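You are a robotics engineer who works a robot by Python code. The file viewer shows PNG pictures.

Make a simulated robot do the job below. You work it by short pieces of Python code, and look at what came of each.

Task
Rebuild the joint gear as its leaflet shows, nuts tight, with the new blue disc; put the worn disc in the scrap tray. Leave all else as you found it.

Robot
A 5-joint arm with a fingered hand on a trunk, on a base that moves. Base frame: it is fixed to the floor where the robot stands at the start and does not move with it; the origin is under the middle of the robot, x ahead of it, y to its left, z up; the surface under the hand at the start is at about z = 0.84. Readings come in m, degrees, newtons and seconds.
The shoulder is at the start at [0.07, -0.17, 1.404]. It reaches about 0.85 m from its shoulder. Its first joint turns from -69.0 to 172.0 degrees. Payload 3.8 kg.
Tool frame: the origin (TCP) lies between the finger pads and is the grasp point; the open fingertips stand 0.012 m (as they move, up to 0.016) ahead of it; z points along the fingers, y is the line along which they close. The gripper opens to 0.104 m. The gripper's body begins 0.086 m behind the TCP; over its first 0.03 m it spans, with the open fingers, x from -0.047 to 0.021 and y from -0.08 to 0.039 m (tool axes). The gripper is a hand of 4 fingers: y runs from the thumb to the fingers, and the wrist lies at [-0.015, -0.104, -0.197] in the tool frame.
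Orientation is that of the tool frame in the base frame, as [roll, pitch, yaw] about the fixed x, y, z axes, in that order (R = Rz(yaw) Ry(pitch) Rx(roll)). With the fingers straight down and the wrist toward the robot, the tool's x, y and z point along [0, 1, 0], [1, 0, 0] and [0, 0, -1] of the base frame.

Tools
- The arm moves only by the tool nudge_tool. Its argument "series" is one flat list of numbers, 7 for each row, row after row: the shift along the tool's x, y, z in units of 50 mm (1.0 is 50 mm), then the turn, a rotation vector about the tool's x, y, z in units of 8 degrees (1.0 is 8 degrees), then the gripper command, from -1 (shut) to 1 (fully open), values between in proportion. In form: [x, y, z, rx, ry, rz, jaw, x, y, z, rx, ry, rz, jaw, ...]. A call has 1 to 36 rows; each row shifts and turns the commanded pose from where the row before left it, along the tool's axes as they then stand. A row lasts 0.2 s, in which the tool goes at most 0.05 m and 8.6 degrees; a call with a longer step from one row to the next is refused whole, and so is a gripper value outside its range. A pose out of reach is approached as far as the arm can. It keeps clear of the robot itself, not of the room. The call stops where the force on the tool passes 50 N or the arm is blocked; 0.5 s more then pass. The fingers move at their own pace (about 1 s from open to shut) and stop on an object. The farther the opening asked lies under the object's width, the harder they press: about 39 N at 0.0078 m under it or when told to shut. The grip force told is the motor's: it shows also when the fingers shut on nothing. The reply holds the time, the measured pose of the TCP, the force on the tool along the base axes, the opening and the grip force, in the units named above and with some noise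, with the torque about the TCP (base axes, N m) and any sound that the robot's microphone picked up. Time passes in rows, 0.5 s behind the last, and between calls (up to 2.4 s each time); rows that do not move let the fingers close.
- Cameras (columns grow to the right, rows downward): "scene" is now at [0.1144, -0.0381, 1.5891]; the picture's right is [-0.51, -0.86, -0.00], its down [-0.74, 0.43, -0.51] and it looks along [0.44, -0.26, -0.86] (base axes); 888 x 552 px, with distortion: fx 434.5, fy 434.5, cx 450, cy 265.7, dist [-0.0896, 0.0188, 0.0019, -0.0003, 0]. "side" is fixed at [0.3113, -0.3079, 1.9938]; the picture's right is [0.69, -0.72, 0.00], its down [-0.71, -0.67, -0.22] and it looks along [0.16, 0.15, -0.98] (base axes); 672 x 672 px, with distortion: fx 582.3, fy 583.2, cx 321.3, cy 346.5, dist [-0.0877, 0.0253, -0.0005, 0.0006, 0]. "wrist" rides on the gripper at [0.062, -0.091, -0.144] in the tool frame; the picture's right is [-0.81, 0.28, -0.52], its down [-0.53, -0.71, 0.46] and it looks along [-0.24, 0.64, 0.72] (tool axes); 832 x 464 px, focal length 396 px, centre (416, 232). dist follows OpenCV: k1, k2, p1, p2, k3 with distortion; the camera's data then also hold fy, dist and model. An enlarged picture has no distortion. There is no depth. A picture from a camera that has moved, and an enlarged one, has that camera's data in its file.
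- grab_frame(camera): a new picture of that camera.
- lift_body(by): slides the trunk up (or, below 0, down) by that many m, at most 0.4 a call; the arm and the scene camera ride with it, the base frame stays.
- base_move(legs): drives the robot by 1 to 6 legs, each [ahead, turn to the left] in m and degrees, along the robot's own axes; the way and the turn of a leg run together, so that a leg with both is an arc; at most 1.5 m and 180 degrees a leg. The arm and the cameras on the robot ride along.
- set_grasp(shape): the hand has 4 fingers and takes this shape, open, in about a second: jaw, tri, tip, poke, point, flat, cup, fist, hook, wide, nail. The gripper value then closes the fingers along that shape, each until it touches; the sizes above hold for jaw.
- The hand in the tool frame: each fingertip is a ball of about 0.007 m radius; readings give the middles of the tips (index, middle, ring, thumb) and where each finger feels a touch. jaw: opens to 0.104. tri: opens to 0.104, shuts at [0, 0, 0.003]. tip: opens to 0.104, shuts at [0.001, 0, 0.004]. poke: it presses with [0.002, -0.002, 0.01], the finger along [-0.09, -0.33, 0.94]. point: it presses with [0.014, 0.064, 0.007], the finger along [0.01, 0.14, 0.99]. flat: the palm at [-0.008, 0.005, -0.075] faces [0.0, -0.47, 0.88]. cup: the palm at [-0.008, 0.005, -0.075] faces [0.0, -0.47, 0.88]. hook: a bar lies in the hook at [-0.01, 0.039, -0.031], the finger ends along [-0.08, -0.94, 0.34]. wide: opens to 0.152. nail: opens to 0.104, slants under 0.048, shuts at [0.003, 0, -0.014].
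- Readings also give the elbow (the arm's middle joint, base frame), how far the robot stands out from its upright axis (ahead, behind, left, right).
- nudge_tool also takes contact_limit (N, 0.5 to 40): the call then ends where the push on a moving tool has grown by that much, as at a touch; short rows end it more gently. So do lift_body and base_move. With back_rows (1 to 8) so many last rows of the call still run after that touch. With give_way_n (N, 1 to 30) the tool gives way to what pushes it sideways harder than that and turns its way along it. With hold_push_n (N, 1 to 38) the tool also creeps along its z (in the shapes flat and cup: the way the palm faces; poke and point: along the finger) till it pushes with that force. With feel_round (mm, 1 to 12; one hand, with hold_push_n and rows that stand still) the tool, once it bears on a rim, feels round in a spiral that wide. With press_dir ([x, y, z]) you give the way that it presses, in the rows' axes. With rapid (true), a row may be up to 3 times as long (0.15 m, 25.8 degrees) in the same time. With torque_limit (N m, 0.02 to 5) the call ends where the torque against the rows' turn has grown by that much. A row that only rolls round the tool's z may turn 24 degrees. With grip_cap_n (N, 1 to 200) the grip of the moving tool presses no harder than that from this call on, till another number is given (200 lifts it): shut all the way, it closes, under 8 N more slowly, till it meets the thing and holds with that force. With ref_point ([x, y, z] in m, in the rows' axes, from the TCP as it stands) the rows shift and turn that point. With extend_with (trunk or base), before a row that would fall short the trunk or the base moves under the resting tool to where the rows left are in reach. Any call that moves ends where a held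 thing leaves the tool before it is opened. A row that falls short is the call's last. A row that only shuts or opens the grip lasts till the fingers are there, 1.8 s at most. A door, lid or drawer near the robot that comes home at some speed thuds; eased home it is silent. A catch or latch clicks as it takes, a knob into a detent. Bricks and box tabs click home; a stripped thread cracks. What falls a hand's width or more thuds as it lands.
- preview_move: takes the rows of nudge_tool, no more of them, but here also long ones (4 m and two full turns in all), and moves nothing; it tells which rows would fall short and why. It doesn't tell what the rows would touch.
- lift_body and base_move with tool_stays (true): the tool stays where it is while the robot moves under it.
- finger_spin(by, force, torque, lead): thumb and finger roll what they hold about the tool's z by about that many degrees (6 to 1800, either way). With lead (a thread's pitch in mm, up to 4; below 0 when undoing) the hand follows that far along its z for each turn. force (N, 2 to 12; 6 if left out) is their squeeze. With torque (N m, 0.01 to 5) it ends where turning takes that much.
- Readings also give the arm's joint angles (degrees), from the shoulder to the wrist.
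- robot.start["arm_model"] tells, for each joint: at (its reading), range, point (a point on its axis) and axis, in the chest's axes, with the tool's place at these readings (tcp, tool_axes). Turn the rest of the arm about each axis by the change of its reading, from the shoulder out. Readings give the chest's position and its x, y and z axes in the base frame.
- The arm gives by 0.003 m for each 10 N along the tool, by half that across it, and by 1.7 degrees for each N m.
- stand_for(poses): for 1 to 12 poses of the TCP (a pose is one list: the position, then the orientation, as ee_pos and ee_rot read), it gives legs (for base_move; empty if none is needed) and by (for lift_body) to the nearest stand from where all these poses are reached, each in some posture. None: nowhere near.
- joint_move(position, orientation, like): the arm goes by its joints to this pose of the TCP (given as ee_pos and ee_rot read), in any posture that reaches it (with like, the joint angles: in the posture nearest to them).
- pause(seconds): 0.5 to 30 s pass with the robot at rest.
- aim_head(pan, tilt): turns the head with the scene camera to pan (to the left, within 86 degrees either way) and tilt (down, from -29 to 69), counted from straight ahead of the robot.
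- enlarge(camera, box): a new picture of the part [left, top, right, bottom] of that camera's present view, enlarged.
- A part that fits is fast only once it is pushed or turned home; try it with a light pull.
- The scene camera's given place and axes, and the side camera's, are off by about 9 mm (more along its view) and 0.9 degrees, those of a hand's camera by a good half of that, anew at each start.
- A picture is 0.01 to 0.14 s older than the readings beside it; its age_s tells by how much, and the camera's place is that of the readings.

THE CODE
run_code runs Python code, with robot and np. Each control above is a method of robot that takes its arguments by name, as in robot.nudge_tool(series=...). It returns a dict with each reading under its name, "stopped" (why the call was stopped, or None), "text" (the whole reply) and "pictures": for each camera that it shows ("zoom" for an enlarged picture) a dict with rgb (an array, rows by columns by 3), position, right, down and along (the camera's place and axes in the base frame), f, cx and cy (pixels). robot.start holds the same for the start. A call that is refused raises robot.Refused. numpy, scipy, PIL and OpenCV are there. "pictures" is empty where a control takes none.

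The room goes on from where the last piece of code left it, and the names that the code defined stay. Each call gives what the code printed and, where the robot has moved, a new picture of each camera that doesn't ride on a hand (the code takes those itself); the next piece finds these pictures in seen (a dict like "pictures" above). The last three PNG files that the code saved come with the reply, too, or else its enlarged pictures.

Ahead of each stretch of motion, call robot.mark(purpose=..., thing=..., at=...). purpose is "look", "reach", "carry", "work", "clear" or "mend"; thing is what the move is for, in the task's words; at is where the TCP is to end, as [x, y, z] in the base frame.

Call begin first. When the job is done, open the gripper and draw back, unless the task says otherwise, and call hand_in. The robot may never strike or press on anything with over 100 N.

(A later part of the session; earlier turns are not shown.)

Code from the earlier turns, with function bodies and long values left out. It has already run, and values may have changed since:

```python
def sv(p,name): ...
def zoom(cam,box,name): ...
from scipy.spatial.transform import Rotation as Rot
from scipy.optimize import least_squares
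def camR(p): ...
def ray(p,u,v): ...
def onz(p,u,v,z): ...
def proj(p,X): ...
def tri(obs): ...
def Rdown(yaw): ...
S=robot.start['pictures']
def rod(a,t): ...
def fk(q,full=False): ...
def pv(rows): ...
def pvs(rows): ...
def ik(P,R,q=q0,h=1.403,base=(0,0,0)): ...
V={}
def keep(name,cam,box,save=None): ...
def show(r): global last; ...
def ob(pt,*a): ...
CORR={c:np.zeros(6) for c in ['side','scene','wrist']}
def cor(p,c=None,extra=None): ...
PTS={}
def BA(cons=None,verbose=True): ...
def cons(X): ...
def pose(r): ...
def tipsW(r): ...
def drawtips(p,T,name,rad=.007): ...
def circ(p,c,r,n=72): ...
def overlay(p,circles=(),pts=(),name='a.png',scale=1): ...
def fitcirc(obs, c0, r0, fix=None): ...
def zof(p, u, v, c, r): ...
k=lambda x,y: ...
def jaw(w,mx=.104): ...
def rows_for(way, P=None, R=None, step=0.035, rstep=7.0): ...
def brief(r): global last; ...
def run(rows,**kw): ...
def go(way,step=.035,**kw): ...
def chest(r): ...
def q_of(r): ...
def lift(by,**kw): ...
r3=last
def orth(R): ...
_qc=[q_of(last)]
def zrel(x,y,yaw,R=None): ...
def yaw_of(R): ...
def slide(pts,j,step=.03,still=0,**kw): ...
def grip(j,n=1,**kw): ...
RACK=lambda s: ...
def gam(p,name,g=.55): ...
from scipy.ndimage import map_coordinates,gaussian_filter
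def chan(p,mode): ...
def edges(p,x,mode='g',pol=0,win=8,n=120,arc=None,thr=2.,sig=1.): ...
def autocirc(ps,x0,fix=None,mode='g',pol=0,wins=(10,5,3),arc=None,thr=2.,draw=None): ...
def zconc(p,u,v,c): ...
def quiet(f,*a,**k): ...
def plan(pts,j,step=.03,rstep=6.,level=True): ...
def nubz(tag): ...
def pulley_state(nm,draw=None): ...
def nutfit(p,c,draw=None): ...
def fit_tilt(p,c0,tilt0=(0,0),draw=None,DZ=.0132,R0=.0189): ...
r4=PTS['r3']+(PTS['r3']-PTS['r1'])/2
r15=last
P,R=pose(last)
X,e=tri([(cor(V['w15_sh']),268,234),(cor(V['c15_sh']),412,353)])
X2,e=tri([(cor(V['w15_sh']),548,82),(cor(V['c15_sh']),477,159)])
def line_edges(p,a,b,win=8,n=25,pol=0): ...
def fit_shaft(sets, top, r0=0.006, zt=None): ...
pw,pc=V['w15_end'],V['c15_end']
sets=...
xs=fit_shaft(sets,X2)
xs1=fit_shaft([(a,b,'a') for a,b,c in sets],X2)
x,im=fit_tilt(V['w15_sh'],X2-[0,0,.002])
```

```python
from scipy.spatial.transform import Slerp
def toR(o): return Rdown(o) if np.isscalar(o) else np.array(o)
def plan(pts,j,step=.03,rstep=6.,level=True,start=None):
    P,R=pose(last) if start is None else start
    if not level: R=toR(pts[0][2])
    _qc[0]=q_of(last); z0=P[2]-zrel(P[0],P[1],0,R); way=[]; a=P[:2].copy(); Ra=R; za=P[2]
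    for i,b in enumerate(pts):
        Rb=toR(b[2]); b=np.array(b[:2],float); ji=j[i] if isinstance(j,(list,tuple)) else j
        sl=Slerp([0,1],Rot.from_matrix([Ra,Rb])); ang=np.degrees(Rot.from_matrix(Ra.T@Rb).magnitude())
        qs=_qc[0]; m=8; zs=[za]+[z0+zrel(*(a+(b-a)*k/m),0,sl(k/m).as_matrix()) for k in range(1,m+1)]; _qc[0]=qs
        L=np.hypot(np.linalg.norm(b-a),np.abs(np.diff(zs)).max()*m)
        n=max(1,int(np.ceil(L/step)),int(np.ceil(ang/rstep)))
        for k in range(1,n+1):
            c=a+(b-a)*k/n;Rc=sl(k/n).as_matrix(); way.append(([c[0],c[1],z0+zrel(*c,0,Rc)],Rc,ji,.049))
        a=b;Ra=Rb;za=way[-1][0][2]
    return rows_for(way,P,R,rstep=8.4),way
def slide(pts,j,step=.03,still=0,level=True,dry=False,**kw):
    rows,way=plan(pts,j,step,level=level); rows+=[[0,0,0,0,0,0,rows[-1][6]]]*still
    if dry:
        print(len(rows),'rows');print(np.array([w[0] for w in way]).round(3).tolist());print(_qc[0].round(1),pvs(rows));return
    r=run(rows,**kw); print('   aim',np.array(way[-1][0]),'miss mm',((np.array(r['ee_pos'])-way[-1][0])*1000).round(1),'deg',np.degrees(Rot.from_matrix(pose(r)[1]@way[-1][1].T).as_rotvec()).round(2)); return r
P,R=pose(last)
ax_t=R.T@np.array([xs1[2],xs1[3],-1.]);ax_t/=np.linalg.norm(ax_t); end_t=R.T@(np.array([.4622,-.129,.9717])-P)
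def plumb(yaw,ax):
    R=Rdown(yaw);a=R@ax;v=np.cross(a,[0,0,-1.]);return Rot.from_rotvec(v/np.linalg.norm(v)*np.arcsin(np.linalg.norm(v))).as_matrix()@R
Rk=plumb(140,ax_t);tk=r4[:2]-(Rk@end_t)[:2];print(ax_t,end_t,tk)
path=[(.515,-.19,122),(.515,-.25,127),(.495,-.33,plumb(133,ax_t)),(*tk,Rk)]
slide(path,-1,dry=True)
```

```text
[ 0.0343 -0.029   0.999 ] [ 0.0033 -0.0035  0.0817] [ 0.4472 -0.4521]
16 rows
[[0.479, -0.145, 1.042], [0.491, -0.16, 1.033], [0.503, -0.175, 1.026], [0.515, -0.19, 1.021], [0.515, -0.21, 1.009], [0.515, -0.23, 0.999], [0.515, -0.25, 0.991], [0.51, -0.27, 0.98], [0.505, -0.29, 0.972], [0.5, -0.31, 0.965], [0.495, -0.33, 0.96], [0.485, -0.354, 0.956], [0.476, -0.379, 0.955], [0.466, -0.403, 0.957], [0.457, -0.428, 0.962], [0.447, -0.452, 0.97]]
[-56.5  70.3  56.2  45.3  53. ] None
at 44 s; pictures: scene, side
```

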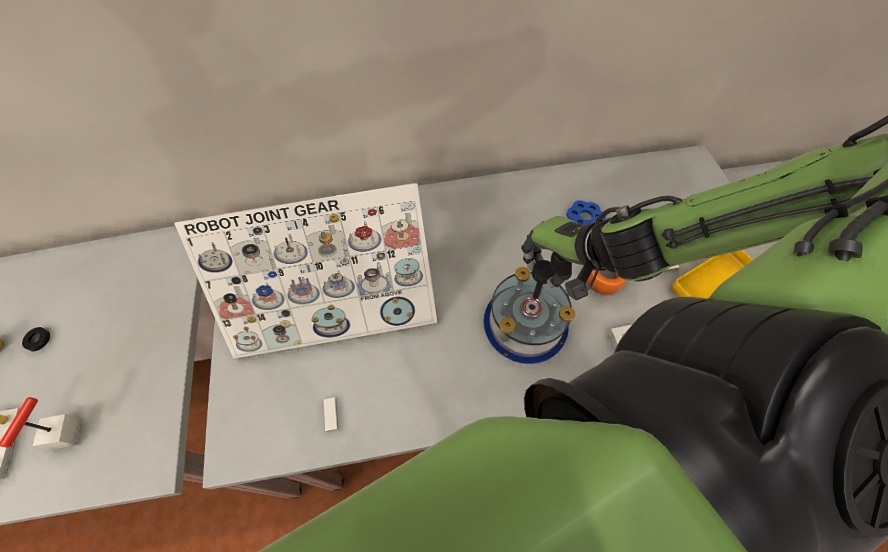

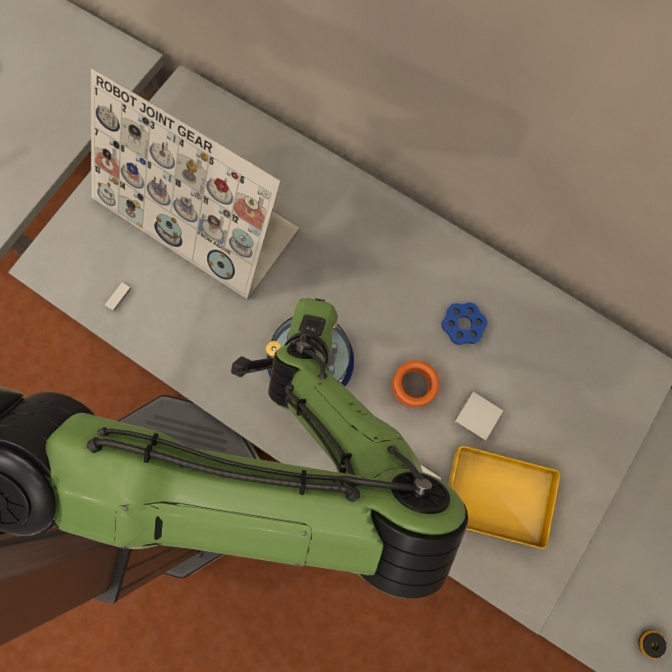

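```python
ringc=onz(cor(V['s0_ring']),*proj(V['s0_ring'],onz(S['side'],416,382,.89))[0],.89);print('ring approx',ringc)
path=[(.512,-.19,126),(.508,-.25,135),(.490,-.33,plumb(143,ax_t)),(*tk,Rk)]
slide(path,-1,still=1)
r16=last
keep('w16_all','wrist',[0,0,832,464],'a.png');keep('w16_sh','wrist',[280,290,500,464]);gam(V['w16_sh'],'b.png',.7)
keep('s16_rack','side',[335,415,447,527],'c.png')
```

```text
ring approx [ 0.5698 -0.3124  0.89  ]
clock: 47.8 | ee_pos: [0.447, -0.4529, 0.9691] | ee_rot: [177.9, 2.0, 139.9] | wrist_force: [0.7, 0.4, -0.4] | moment: [-0.02, 0.0, 0.02] | finger_gap: 0.0294 | grasp_force: 2.9 | fingertips: [[0.0088, 0.0204, 0.0035], [-0.009, 0.022, 0.0034], [-0.0253, -0.0068, -0.0607], [0.0003, -0.022, 0.0025]] | touch: [[0.0072, 0.0164, 0.0014], [-0.0074, 0.0178, 0.0032], -, [-0.0001, -0.0176, -0.0011]] | joint angles: [-56.2, 69.9, 0.0, 56.0, 0.0, 45.6, 52.6] | joints allow a turn about the tool's z of: [0.0, 0.0] | chest position: [0.0006, -0.0014, 1.4705]
   aim [ 0.4472 -0.4521  0.9698] miss mm [-0.2 -0.8 -0.7] deg [ 0.31 -0.31 -0.06]
at 48 s; pictures: scene, side, a.png, b.png, c.png
```

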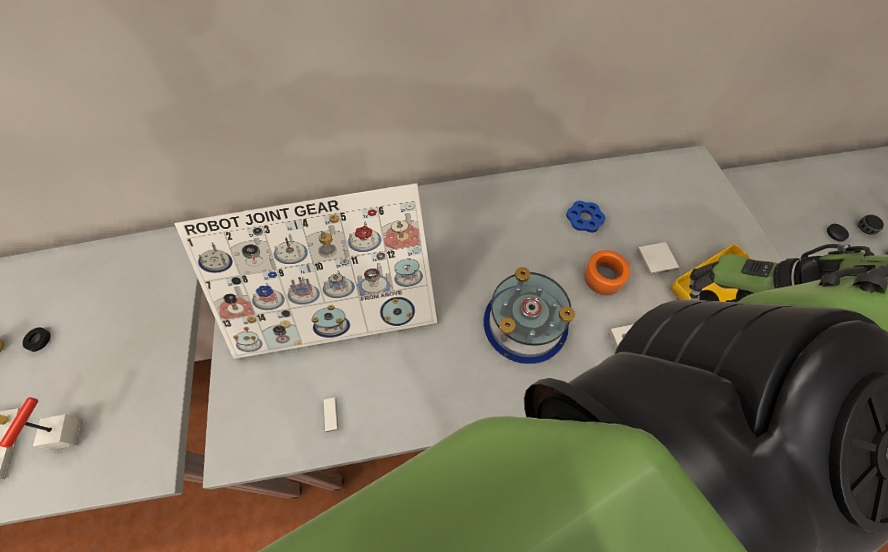

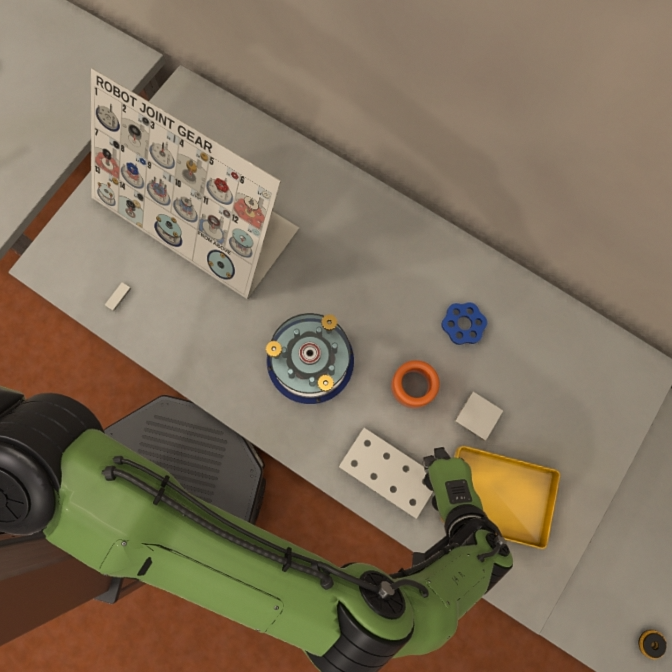

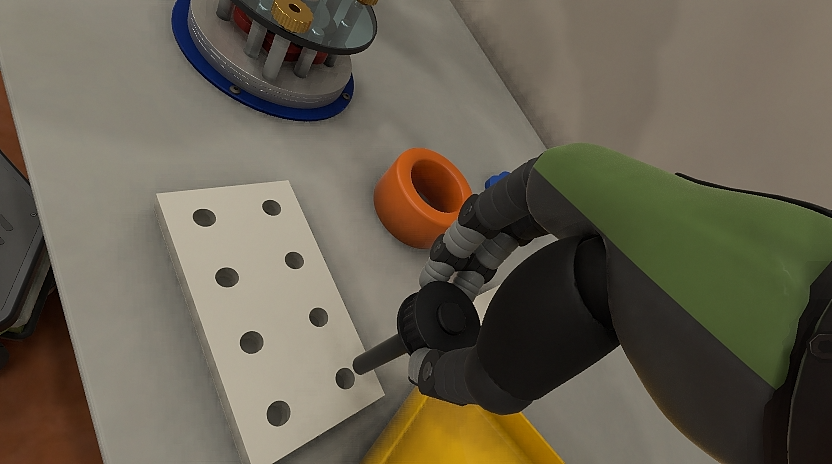

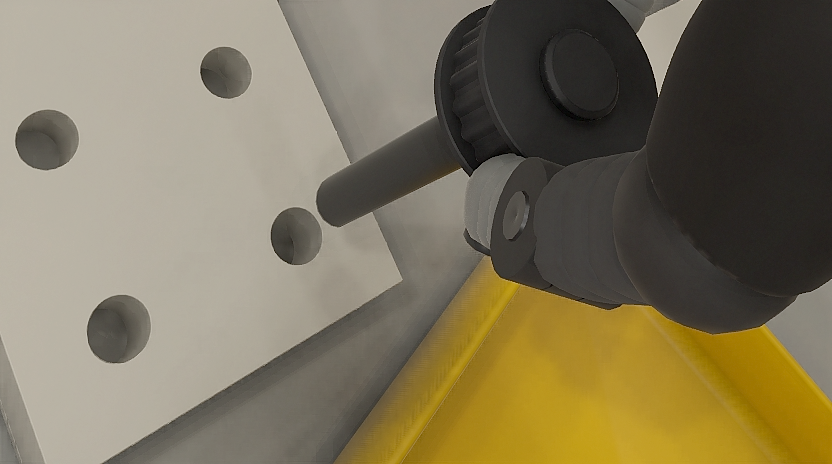

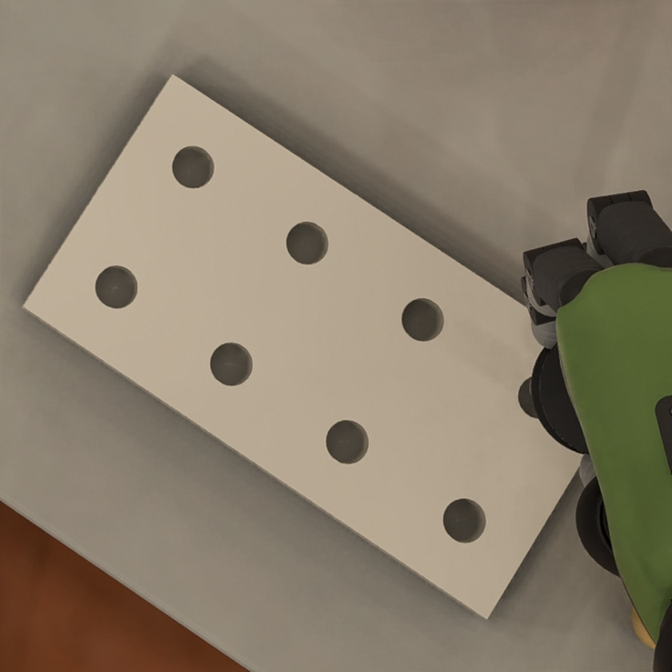

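```python
keep('w16_gear','wrist',[165,0,390,125],'a.png');keep('w16_rack','wrist',[150,170,400,360],'b.png')
keep('s16_gear','side',[255,300,367,412]);keep('c16_gear','scene',[470,260,590,370],'c.png')
def holefit(nm,pt,r=.0068):
    p=V[nm];x=quiet(autocirc,[p],[*pt,r],pol=1,wins=(12,5,2),fix={2:pt[2]});u=proj(cor(p),x[:3])[0];return (nm,float(u[0]),float(u[1])),x
PTS['r4']=r4.copy();PTS['r7']=PTS['r3']+PTS['r6']-PTS['r2'];PTS['r8']=r4+PTS['r6']-PTS['r2']
for nm,ks in [('w16_sh',['r3','r4','r7','r8']),('w16_rack',['r1','r2','r3','r5','r6','r7']),('s16_rack',['r1','r2','r5','r6','r7','r8']),('s0_rack',['r4'])]:
    for k_ in ks:
        o,x=holefit(nm,PTS[k_]);print(k_,o,((x[:2]-PTS[k_][:2])*1000).round(1),x[3].round(4));ob(k_,o)
```

```text
r3 ('w16_sh', 225.78034216420951, 71.89196908854089) [-2.1 -0.4] 0.0068
r4 ('w16_sh', 296.1417807548991, 235.54759511148222) [-1.9 -0.7] 0.0068
r7 ('w16_sh', 46.997891922100735, 139.02300758587774) [-2.1 -0.5] 0.0068
r8 ('w16_sh', 118.80758011599681, 328.1981030087672) [-1.9 -0.8] 0.0068
r1 ('w16_rack', 407.70704002599274, 91.68121126350934) [-2.4  0.1] 0.0068
r2 ('w16_rack', 462.916639153261, 220.25361141916466) [-2.3 -0.1] 0.0068
r3 ('w16_rack', 522.563132199554, 358.8632444378646) [-2.1 -0.4] 0.0068
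r5 ('w16_rack', 243.37043389068742, 115.8739795295378) [-2.4  0.1] 0.0068
r6 ('w16_rack', 298.6796935031955, 261.678306751949) [-2.3 -0.1] 0.0068
r7 ('w16_rack', 358.92749578259304, 420.33835926819063) [-2.  -0.5] 0.0068
r1 ('s16_rack', 192.58821476613147, 166.7317455466931) [-0.1  0.2] 0.0067
r2 ('s16_rack', 306.84450814898287, 242.6707148009366) [-0.1  0.2] 0.0067
r5 ('s16_rack', 115.97834824072629, 286.61192200348023) [-0.   0.2] 0.0067
r6 ('s16_rack', 230.8994975745459, 363.76978059814815) [-0.   0.2] 0.0067
r7 ('s16_rack', 346.88141853490833, 441.54358419079256) [ 0.1 -0.1] 0.0067
r8 ('s16_rack', 464.01192567028465, 520.203245435836) [ 0.1 -0.2] 0.0067
r4 ('s0_rack', 538.8992715724424, 396.694733447304) [ 0.1 -0.1] 0.0067
at 48 s; pictures: a.png, b.png, c.png
```

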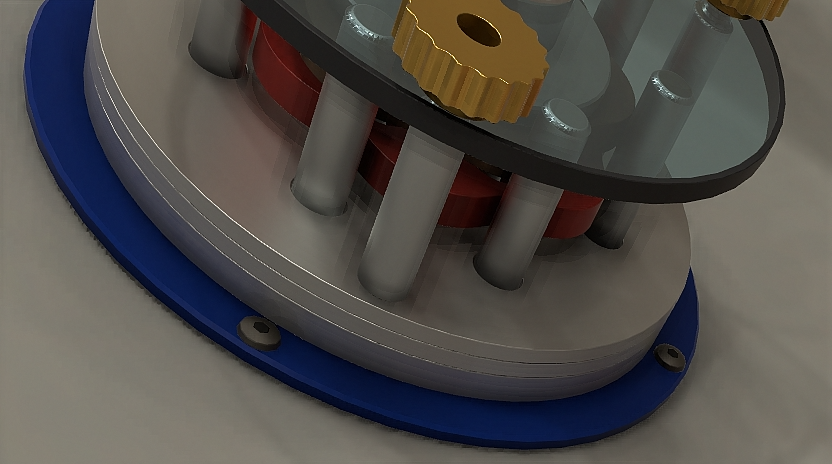

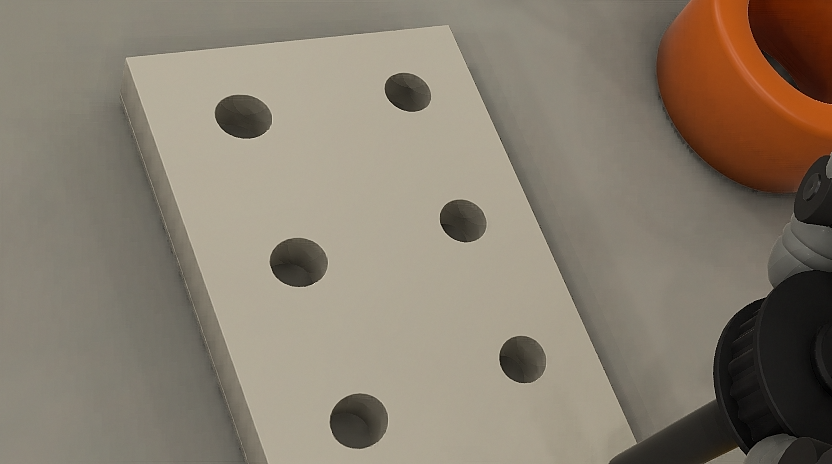

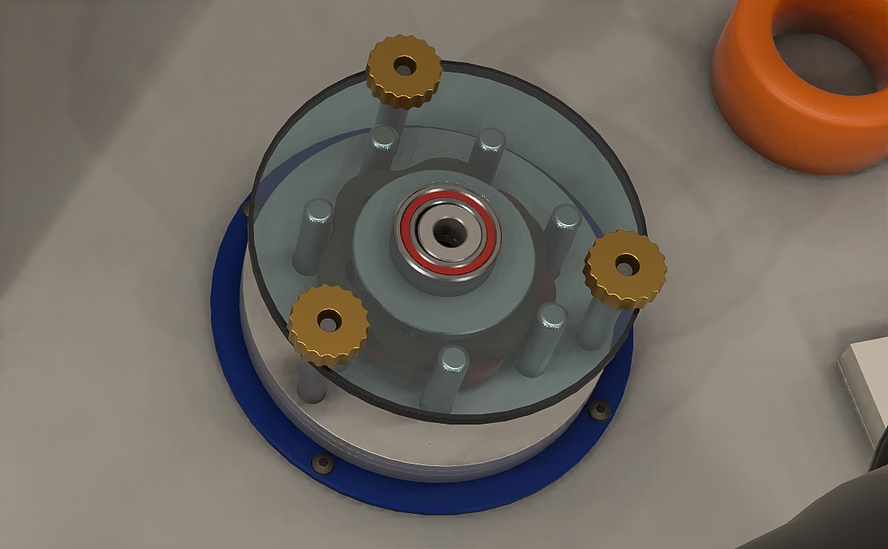

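```python
ob('nutC',('w16_gear',479.5,30),('c16_gear',627,265));ob('scrS',('w16_gear',260.5,328),('c16_gear',600,408));ob('nutA',('c16_gear',404,66));ob('nutB',('c16_gear',329.5,319.5));ob('scrW',('c16_gear',322,463))
def cons(X):
    r=[(X['nutA'][2]-X['nutB'][2])/.0002,(X['nutA'][2]-X['nutC'][2])/.0002,(X['scrW'][2]-X['scrS'][2])/.0002]
    r+=[(X[k][2]-X['r1'][2])/.0001 for k in ['r2','r3','r4','r5','r6','r7','r8','rc']]+[(X[f'dh{k}'][2]-X['dc'][2])/.0001 for k in range(6)]
    r+=list(((X['nutA']+X['nutB']+X['nutC'])/3-X['shaft'])[:2]/.0003)
    return r
old=dict(CORR)
E=BA(cons);print({k:(v[:3]*1000).round(1) for k,v in E.items()})
# shaft end in the hand, again
xs1=fit_shaft([(a,b,'a') for a,b,c in sets],tri([(cor(V['w15_sh']),548,82),(cor(V['c15_sh']),477,159)])[0])
P,R=pose(last);print('end pred px',proj(cor(V['w16_sh']),P+R@end_t),P+R@end_t)
print('hole as seen now',holefit('w16_sh',PTS['r4']))
gam(keep('w16_end','wrist',[325,340,400,400]),'a.png',.6);overlay(V['w16_end'],[(P+R@end_t,.0056),(PTS['r4'],.0068)],name='b.png')
```

```text
cost 51.86595228162291
side [ 3.1973 -1.9268  5.5248] [ 0.1637 -0.1056  0.1838] sd [3.2 3.3 1.9] [0.17 0.16 0.09]
scene [ -2.3794   0.2545 -19.7774] [0.2912 0.0181 1.0368] sd [1.6 1.7 1.5] [0.12 0.12 0.09]
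wrist [-8.3442 -7.1266 -7.0189] [ 0.4015 -0.647   0.8528] sd [0.6 0.6 1.1] [0.09 0.11 0.09]
nutA [ 0.5333 -0.1195  0.9345] [0.7 0.4 1. ]
nutB [ 0.4249 -0.0796  0.9345] [0.7 0.4 1. ]
nutC [ 0.4446 -0.1934  0.9345] [0.7 0.4 1. ]
shaft [ 0.4678 -0.1309  0.9395] [0.7 0.4 1. ]
scrW [ 0.4006 -0.0836  0.8488] [0.7 0.5 1. ]
scrS [ 0.4201 -0.1974  0.8488] [0.7 0.5 1. ]
dc [ 0.7381 -0.3061  0.8503] [1.  0.6 1.2]
r1 [ 0.423  -0.3242  0.8612] [0.7 0.5 0.9]
r2 [ 0.4304 -0.3674  0.8612] [0.7 0.5 0.9]
r3 [ 0.4379 -0.4105  0.8612] [0.8 0.5 0.9]
r5 [ 0.3778 -0.332   0.8612] [0.7 0.5 0.9]
r6 [ 0.3853 -0.3752  0.8612] [0.7 0.5 0.9]
rc [ 0.4406 -0.2992  0.8612] [0.7 0.5 0.9]
dh1 [ 0.7444 -0.2782  0.8503] [1.1 0.7 1.2]
dh0 [ 0.7653 -0.2974  0.8503] [1.1 0.7 1.2]
dh5 [ 0.7592 -0.3252  0.8503] [1.1 0.7 1.2]
dh4 [ 0.7323 -0.3337  0.8503] [1.  0.7 1.2]
dh3 [ 0.7113 -0.3147  0.8503] [1.  0.6 1.2]
dh2 [ 0.7174 -0.2869  0.8503] [1.  0.6 1.2]
r4 [ 0.4454 -0.4538  0.8612] [0.8 0.6 0.9]
r7 [ 0.3928 -0.4184  0.8612] [0.8 0.5 0.9]
r8 [ 0.4003 -0.4617  0.8612] [0.8 0.6 0.9]
{('tool', 'w1_tips', 247): array([ -0.7, -12.1]), ('tool', 'w1_tips', 356): array([-12.7,  -9.1]), ('tool', 'w1_tips', 479): array([ -0.7, -11.2]), ('tool', 'c1_thumb', 224): array([ 1.9, -4.9]), ('tool', 'c1_thumb', 466): array([-1.5, -8. ]), ('tool', 'w2_tips', 303): array([-10.6,   3.3]), ('tool', 'w2_tips', 453): array([-7.8,  3.2]), ('tool', 'c2_tips', 298): array([-0.4,  2.4]), ('tool', 'c2_tips', 356): array([-3. ,  0.1])}
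{'c0': array([ 0. ,  0.1, -0. ]), 'c1': array([-0., -0., -0.]), 'c16': array([-0., -0., -0.]), 'c2': array([-0., -0., -0.]), 'c3': array([-0. , -0.1, -0. ]), 'w0': array([-0.5,  0.1,  0.3]), 'w1': array([-0.1,  0.7,  0.2]), 'w16': array([ 0.5, -0. , -0.1]), 'w2': array([ 0.1, -0.2, -0.4]), 'w3': array([ 0.2, -0.4,  0. ])}
axis [ 0.4665 -0.1305] end leans deg [-2.54  0.66] r {'a': np.float64(0.00557)} rms 0.091
end pred px [[349.2233 205.5828]] [ 0.4464 -0.453   0.8873]
hole as seen now (('w16_sh', 296.1379679727878, 235.54511236809202), array([ 0.4447, -0.4537,  0.8612,  0.0068]))
at 48 s; pictures: a.png, b.png
```

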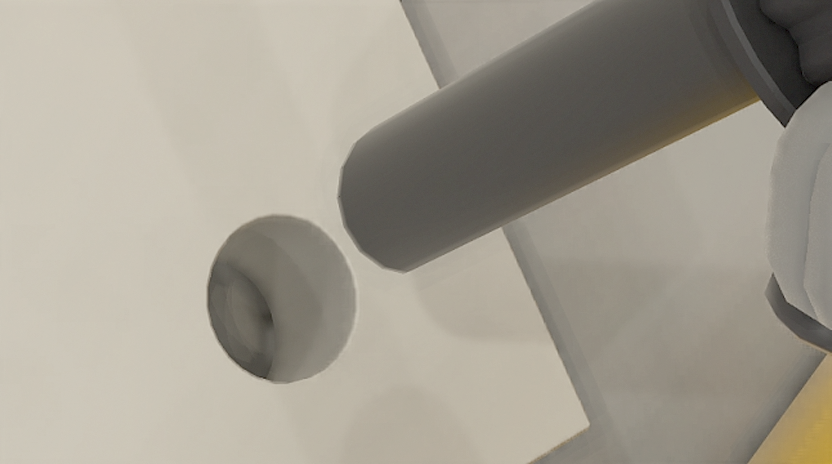

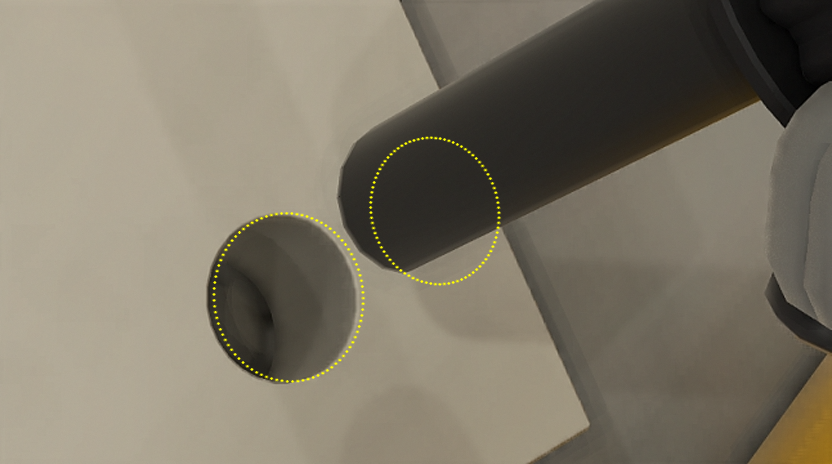

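```python
def on_tool_z(p,u,v,P,R,z):
    o,d=ray(cor(p),u,v);ol=R.T@(o-P);dl=R.T@d;return ol+dl*(z-ol[2])/dl[2]
P15,R15=pose(r15)
nub15=on_tool_z(V['w15_sh'],548,82,P15,R15,-.0075);print('nub then',nub15)
P,R=pose(last)
nub=on_tool_z(V['w16_sh'],585,72.5,P,R,-.0075);print('nub now',nub)
LEN=.0895
def end_from(p,uv,nubW,L=LEN):
    o,d=ray(cor(p),*uv);b=(o-nubW)@d;t=-b+np.sqrt(b*b-((o-nubW)@(o-nubW)-L*L));return o+t*d
e=quiet(autocirc,[V['w16_end']],[*onz(cor(V['w16_end']),402,197,.8873),.0056],pol=1,wins=(8,4,2),fix={2:.8873,3:.0056},arc=(130,290));uv=proj(cor(V['w16_end']),e[:3])[0];print(uv)
E16=end_from(V['w16_end'],uv,P+R@nub);print('end',E16,'nub',P+R@nub,'lean',np.degrees((E16-(P+R@nub))[:2]/LEN))
x,im=fit_tilt(V['w16_sh'],P+R@nub-[0,0,.002]);print(x[:3],'top leans to',np.degrees([x[4],-x[3]]).round(1))
e=quiet(autocirc,[V['w15_end']],[.4622,-.1295,.9717,.0056],pol=1,wins=(8,4,2),fix={2:.9717,3:.0056},arc=(110,270));uv=proj(cor(V['w15_end']),e[:3])[0]
E15=end_from(V['w15_end'],uv,P15+R15@nub15);print('then end',E15,R15.T@(E15-P15),'now',R.T@(E16-P))
```

```text
nub then [-0.0014  0.0005 -0.0075]
nub now [ 0.0007  0.0011 -0.0075]
[403.5036 197.2147]
end [ 0.4441 -0.4514  0.8871] nub [ 0.4468 -0.4517  0.9766] lean [-1.7369  0.1771]
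[ 0.4462 -0.4511  0.9743] top leans to [0.3 1. ]
then end [ 0.4622 -0.1297  0.9716] [ 0.0027 -0.0038  0.0818] now [ 0.0061 -0.0037  0.0817]
at 48 s; pictures: none, as the robot has not moved
```

```python
Pm,Rm=pose(r3);MP=Rm.T@(V['w3_gear']['position']-Pm);MR=Rm.T@orth(camR(V['w3_gear']))
def tool_of(p):
    R=orth(camR(p))@MR.T;return np.array(p['position'])-R@MP,R
for nm,r_ in [('w15_sh',r15),('w16_sh',r16),('w16_end',r16)]:
    P,R=tool_of(V[nm]);print(nm,((P-pose(r_)[0])*1000).round(1),np.degrees(Rot.from_matrix(R@pose(r_)[1].T).as_rotvec()).round(2))
P15,R15=tool_of(V['w15_sh']);P,R=tool_of(V['w16_sh'])
print(on_tool_z(V['w15_sh'],548,82,P15,R15,-.0075),on_tool_z(V['w16_sh'],585,72.5,P,R,-.0075))
def tobase(p,u,v): return np.array([(u-p['cx'])/p['f']*396.1+416,(v-p['cy'])/p['f']*396.1+232])
print(tobase(V['w14_hub'],482,255),tobase(V['w15_sh'],548,82),tobase(V['w16_sh'],585,72.5))
keep('w16_hub','wrist',[330,235,530,385]);gam(V['w16_hub'],'a.png',.6)
```

```text
w15_sh [-0.3 -0.3 -0.4] [0.14 0.01 0.01]
w16_sh [-1.6  1.7 -0.5] [0.02 0.07 0.16]
w16_end [-1.6  1.7 -0.5] [0.02 0.07 0.16]
[-0.0014  0.0012 -0.0075] [-0.0019  0.001  -0.0075]
[451.3303 317.4327] [452.6556 316.4953] [453.3863 317.1973]
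at 48 s; pictures: a.png
```

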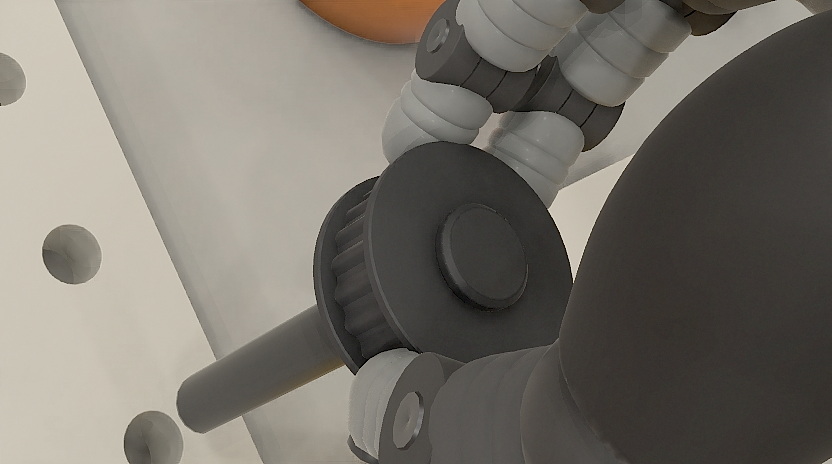

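```python
def cur():
    p=robot.grab_frame(camera='wrist')['pictures']['wrist'];return tool_of(p)
_plan0=plan
def plan(pts,j,step=.03,rstep=6.,level=True,start=None): return _plan0(pts,j,step,rstep,level,cur() if start is None else start)
P,R=cur()
nub=on_tool_z(V['w16_sh'],585,72.5,P,R,-.0075)
E16=end_from(V['w16_end'],(403.5,197.2),P+R@nub);end_t=R.T@(E16-P);print('end',E16,end_t,'lean',np.degrees((E16-(P+R@nub))[:2]/LEN))
d=np.array([.4447,-.4537])-E16[:2];print(d)
slide([(P[0]+d[0],P[1]+d[1],R)],-1,still=1)
P,R=cur();print('end now',P+R@end_t)
lift(-(P[2]-.0817-.8612)+.002)
P,R=cur();print('end now',P+R@end_t)
keep('w17_end','wrist',[325,335,400,395]);overlay(V['w17_end'],[(P+R@end_t,.0056)],name='a.png');print(holefit('w17_end',PTS['r4']))
```

```text
end [ 0.4443 -0.4514  0.8868] [ 0.0035 -0.0038  0.0817] lean [-1.8287  0.1612]
[ 0.0004 -0.0023]
clock: 48.3 | ee_pos: [0.4471, -0.4548, 0.9706] | ee_rot: [178.0, 2.0, 139.9] | wrist_force: [0.2, 0.0, -0.3] | moment: [0.0, 0.0, -0.03] | finger_gap: 0.0294 | grasp_force: 3.2 | fingertips: [[0.0088, 0.0204, 0.0035], [-0.009, 0.022, 0.0034], [-0.0253, -0.0068, -0.0607], [0.0003, -0.022, 0.0025]] | touch: [[0.0075, 0.0156, 0.0006], [-0.007, 0.0174, 0.0025], -, [0.0007, -0.017, -0.0018]] | joint angles: [-56.3, 70.0, 0.0, 55.5, 0.0, 46.1, 52.7] | joints allow a turn about the tool's z of: [0.0, 0.0] | chest position: [0.0004, -0.0015, 1.4705]
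   aim [ 0.4458 -0.4535  0.9701] miss mm [ 1.3 -1.3  0.5] deg [-0.09 -0.01 -0.16]
end now [ 0.4455 -0.4562  0.888 ]
clock: 49.3 | ee_pos: [0.4464, -0.4551, 0.9476] | ee_rot: [178.0, 2.1, 139.9] | wrist_force: [-0.1, 0.1, -1.1] | moment: [0.01, 0.0, 0.02] | finger_gap: 0.0294 | grasp_force: 3.2 | fingertips: [[0.0088, 0.0204, 0.0035], [-0.009, 0.022, 0.0034], [-0.0253, -0.0068, -0.0607], [0.0003, -0.022, 0.0025]] | touch: [[0.0071, 0.0163, 0.0014], [-0.0067, 0.0168, 0.0027], -, [-0.0006, -0.0168, -0.0003]] | joint angles: [-56.3, 70.0, 0.0, 55.5, 0.0, 46.0, 52.6] | chest position: [-0.0004, -0.0007, 1.4458]
end now [ 0.4444 -0.4553  0.8646]
(('w17_end', 388.2882308121149, 230.1456137253199), array([ 0.4451, -0.4542,  0.8612,  0.0061]))
at 49 s; pictures: scene, side, a.png
```

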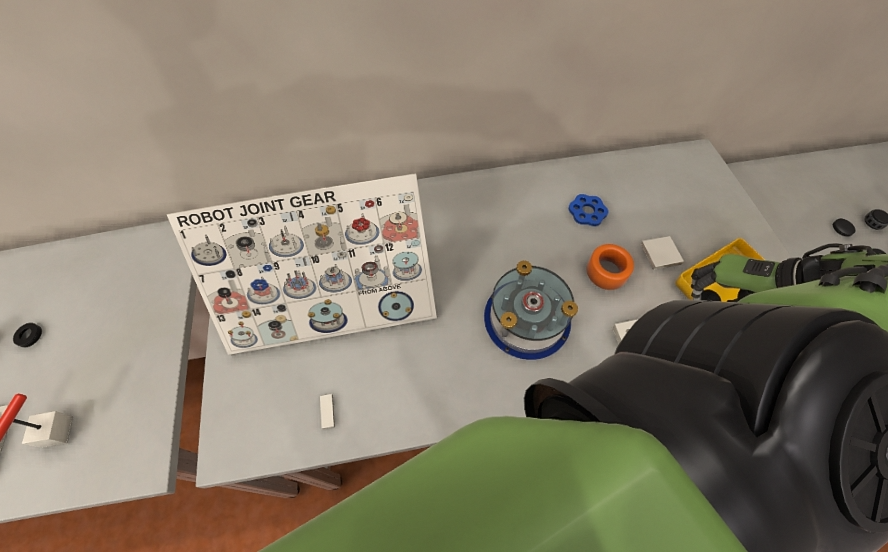

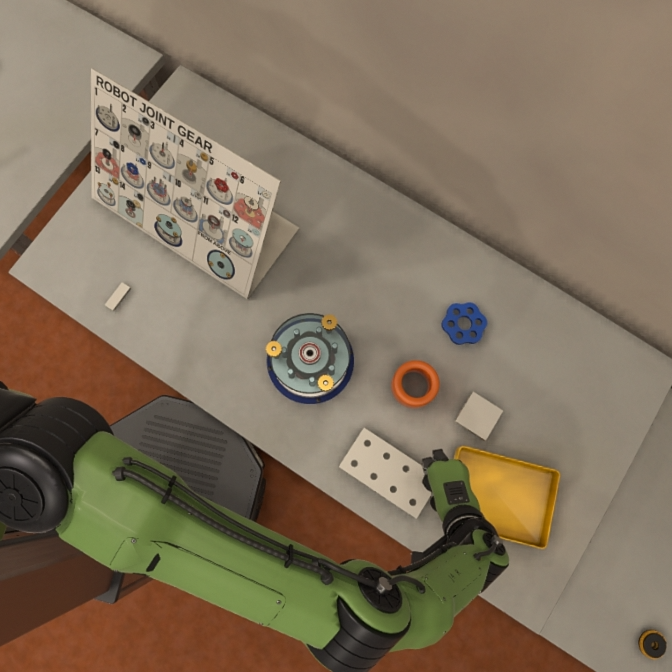

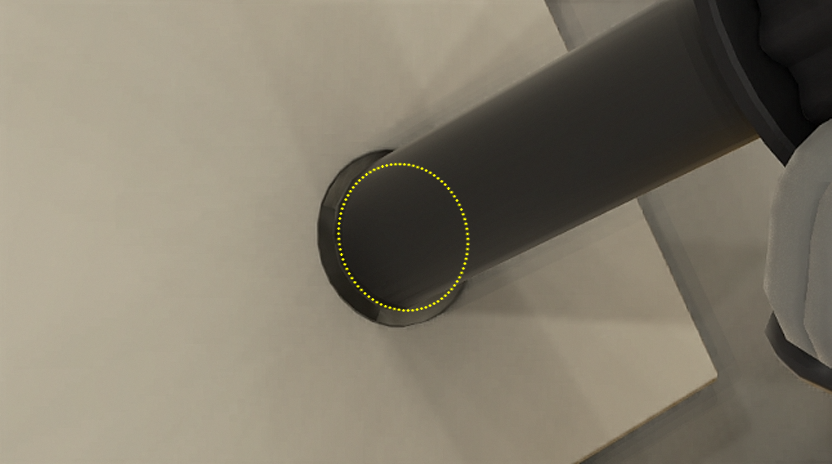

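```python
lift(-.026,contact_limit=3)
P,R=cur();print(P,'end now',P+R@end_t)
keep('w18_hub','wrist',[310,260,510,420]);gam(V['w18_hub'],'a.png',.7)
```

```text
clock: 51.2 | ee_pos: [0.4468, -0.4549, 0.9309] | ee_rot: [177.9, 1.9, 139.9] | wrist_force: [-0.5, -0.2, -0.1] | moment: [0.01, -0.01, -0.04] | finger_gap: 0.0295 | grasp_force: 2.9 | fingertips: [[0.0088, 0.0204, 0.0035], [-0.009, 0.022, 0.0034], [-0.0253, -0.0068, -0.0607], [0.0003, -0.022, 0.0025]] | touch: [[0.0059, 0.0149, 0.004], [-0.006, 0.0164, 0.0039], -, [0.0, -0.0159, 0.0018]] | joint angles: [-56.2, 70.0, 0.0, 55.5, 0.0, 46.0, 52.6] | chest position: [0.0012, -0.0019, 1.4291] | stopped: the force on the tool changed by as much as was asked; the commanded pose is now the measured one
[ 0.4469 -0.4555  0.9293] end now [ 0.4458 -0.4558  0.8474]
at 51 s; pictures: scene, side, a.png
```

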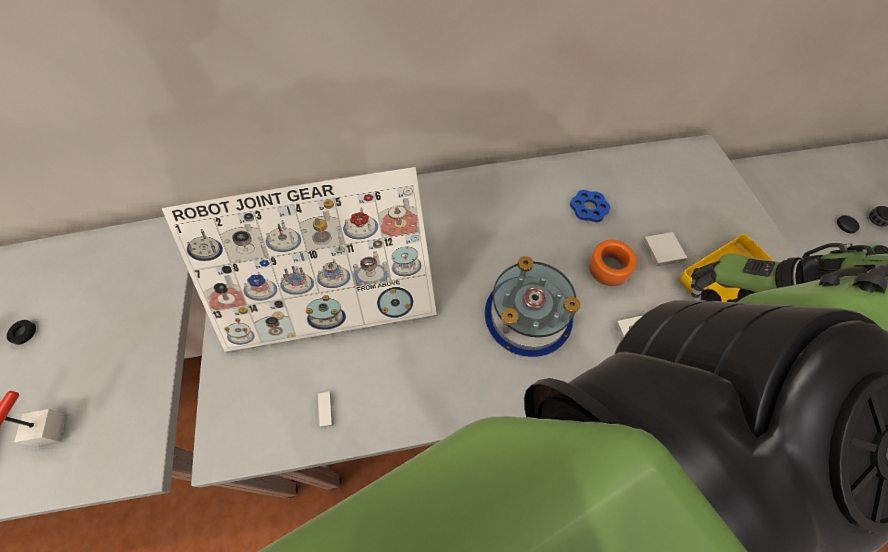

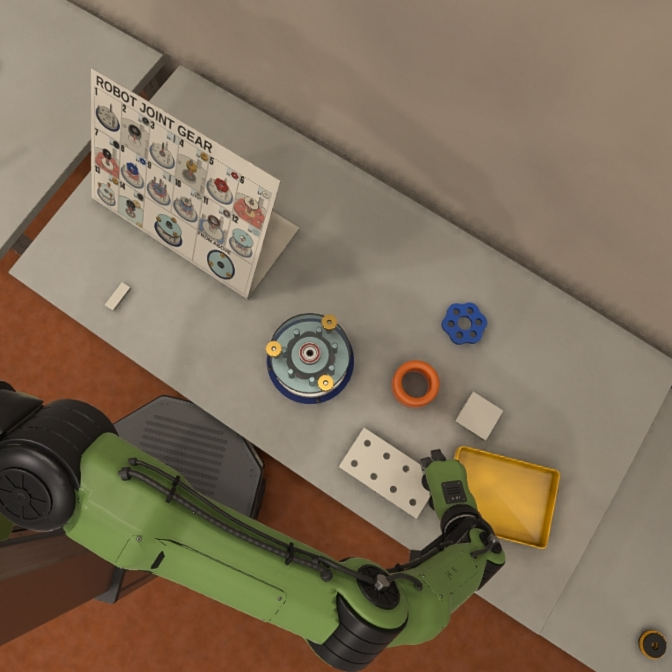

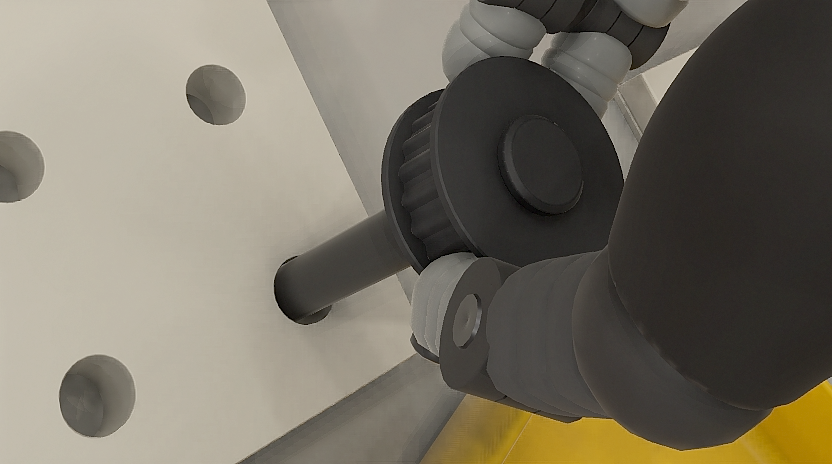

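```python
PARK={'unit':cur()}
robot.mark(purpose='clear',thing='pulley with its shaft',at=[0.447,-0.455,0.975])
grip(jaw(.062),2)
keep('w19_hub','wrist',[310,260,510,420]);gam(V['w19_hub'],'a.png',.7)
P,R=cur();print(onz(cor(V['w19_hub']),544,162,.939))
```

```text
clock: 52.7 | ee_pos: [0.4475, -0.4551, 0.931] | ee_rot: [178.0, 2.1, 139.9] | wrist_force: [0.3, -0.3, -0.6] | mean force: [-0.07, 0.02, -0.13] | moment: [0.0, -0.01, 0.01] | finger_gap: 0.0611 | grasp_force: 0.1 | fingertips: [[0.0089, 0.0381, 0.0042], [-0.0083, 0.0373, 0.0039], [-0.0243, -0.0064, -0.0553], [-0.0003, -0.0385, 0.003]] | joint angles: [-56.2, 70.0, 0.0, 55.5, 0.0, 46.0, 52.7] | joints allow a turn about the tool's z of: [0.0, 0.0] | chest position: [-0.0003, -0.001, 1.4305]
[ 0.4462 -0.4556  0.939 ]
at 53 s; pictures: scene, side, a.png
```

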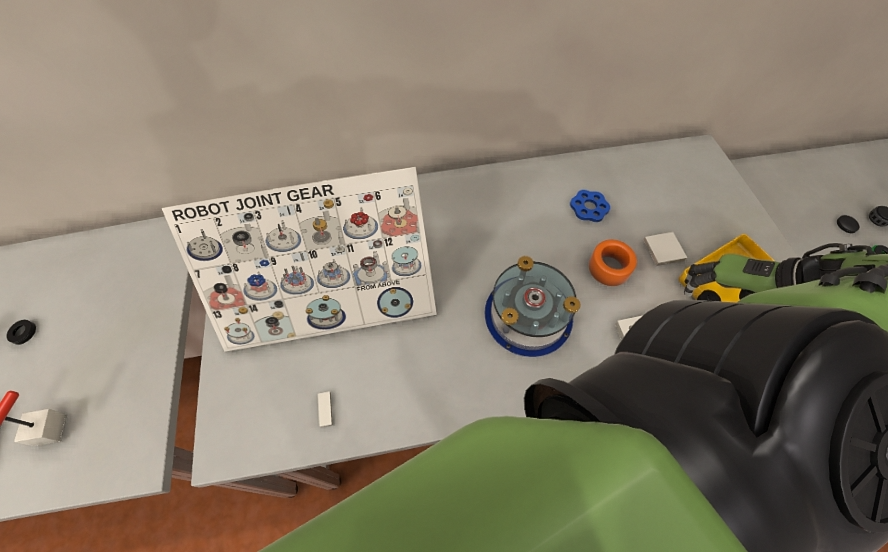

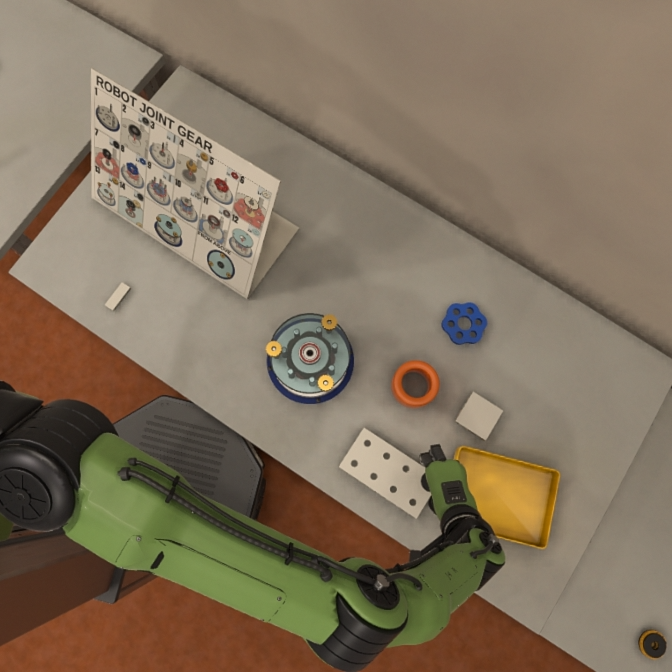

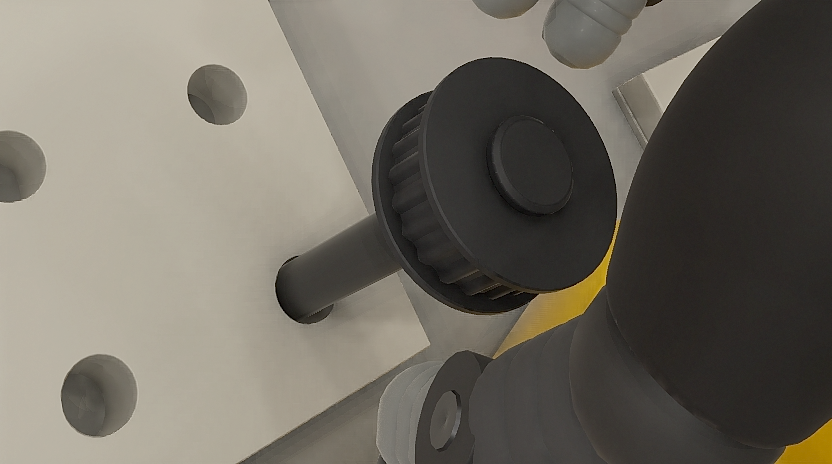

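```python
lift(.048)
NC=PTS['nutC']
robot.mark(purpose='reach',thing='first nut',at=[NC[0],NC[1],0.934])
brief(robot.set_grasp(shape='tip'))
slide([(.462,-.33,135),(NC[0],NC[1],120)],jaw(.046),still=1,grip_cap_n=200)
P,R=cur();print(P)
keep('w20_nut','wrist',[330,280,500,420]);gam(V['w20_nut'],'a.png',.8)
keep('w20_all','wrist',[0,0,832,464],'b.png')
print(nutfit(V['w20_nut'],NC))
```

```text
clock: 53.9 | ee_pos: [0.4458, -0.4545, 0.9775] | ee_rot: [178.1, 2.0, 139.9] | wrist_force: [-0.2, 0.3, 0.0] | moment: [-0.04, 0.0, 0.03] | finger_gap: 0.0611 | grasp_force: 0.1 | fingertips: [[0.0089, 0.0381, 0.0042], [-0.0083, 0.0373, 0.0039], [-0.0243, -0.0064, -0.0553], [-0.0003, -0.0385, 0.003]] | joint angles: [-56.3, 69.9, 0.0, 55.7, 0.0, 45.8, 52.6] | chest position: [0.0006, -0.0002, 1.4769]
clock: 54.8 | ee_pos: [0.4461, -0.4547, 0.9778] | ee_rot: [178.0, 2.1, 139.9] | wrist_force: [-0.4, -0.4, -0.3] | moment: [-0.01, 0.01, 0.03] | finger_gap: 0.1009 | grasp_force: 0.0 | fingertips: [[0.001, 0.056, 0.0032], [-0.0094, -0.0034, -0.0432], [-0.0243, -0.0064, -0.0553], [-0.0005, -0.0593, 0.0018]] | joint angles: [-56.2, 69.9, 0.0, 55.6, 0.0, 45.8, 52.6] | chest position: [0.0003, 0.0001, 1.4769]
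clock: 57.7 | ee_pos: [0.4456, -0.1935, 0.9902] | ee_rot: [-179.9, 0.1, 120.3] | wrist_force: [0.4, -0.5, 0.3] | moment: [-0.01, -0.01, -0.01] | finger_gap: 0.0456 | grasp_force: 0.1 | fingertips: [[0.0006, 0.0297, 0.0039], [-0.0091, -0.0042, -0.0471], [-0.0251, -0.007, -0.0544], [0.0004, -0.031, 0.0026]] | joint angles: [-53.1, 71.0, 0.0, 114.7, 0.0, -24.6, 70.6] | joints allow a turn about the tool's z of: [40.0, 0.0] | chest position: [0.0002, -0.0005, 1.4756]
   aim [ 0.4446 -0.1934  0.9891] miss mm [ 1.  -0.1  1.1] deg [-0.14  0.04  0.3 ]
[ 0.4443 -0.1938  0.9892]
[ 0.444  -0.1943  0.9345  0.0047]
at 58 s; pictures: scene, side, a.png, b.png
```

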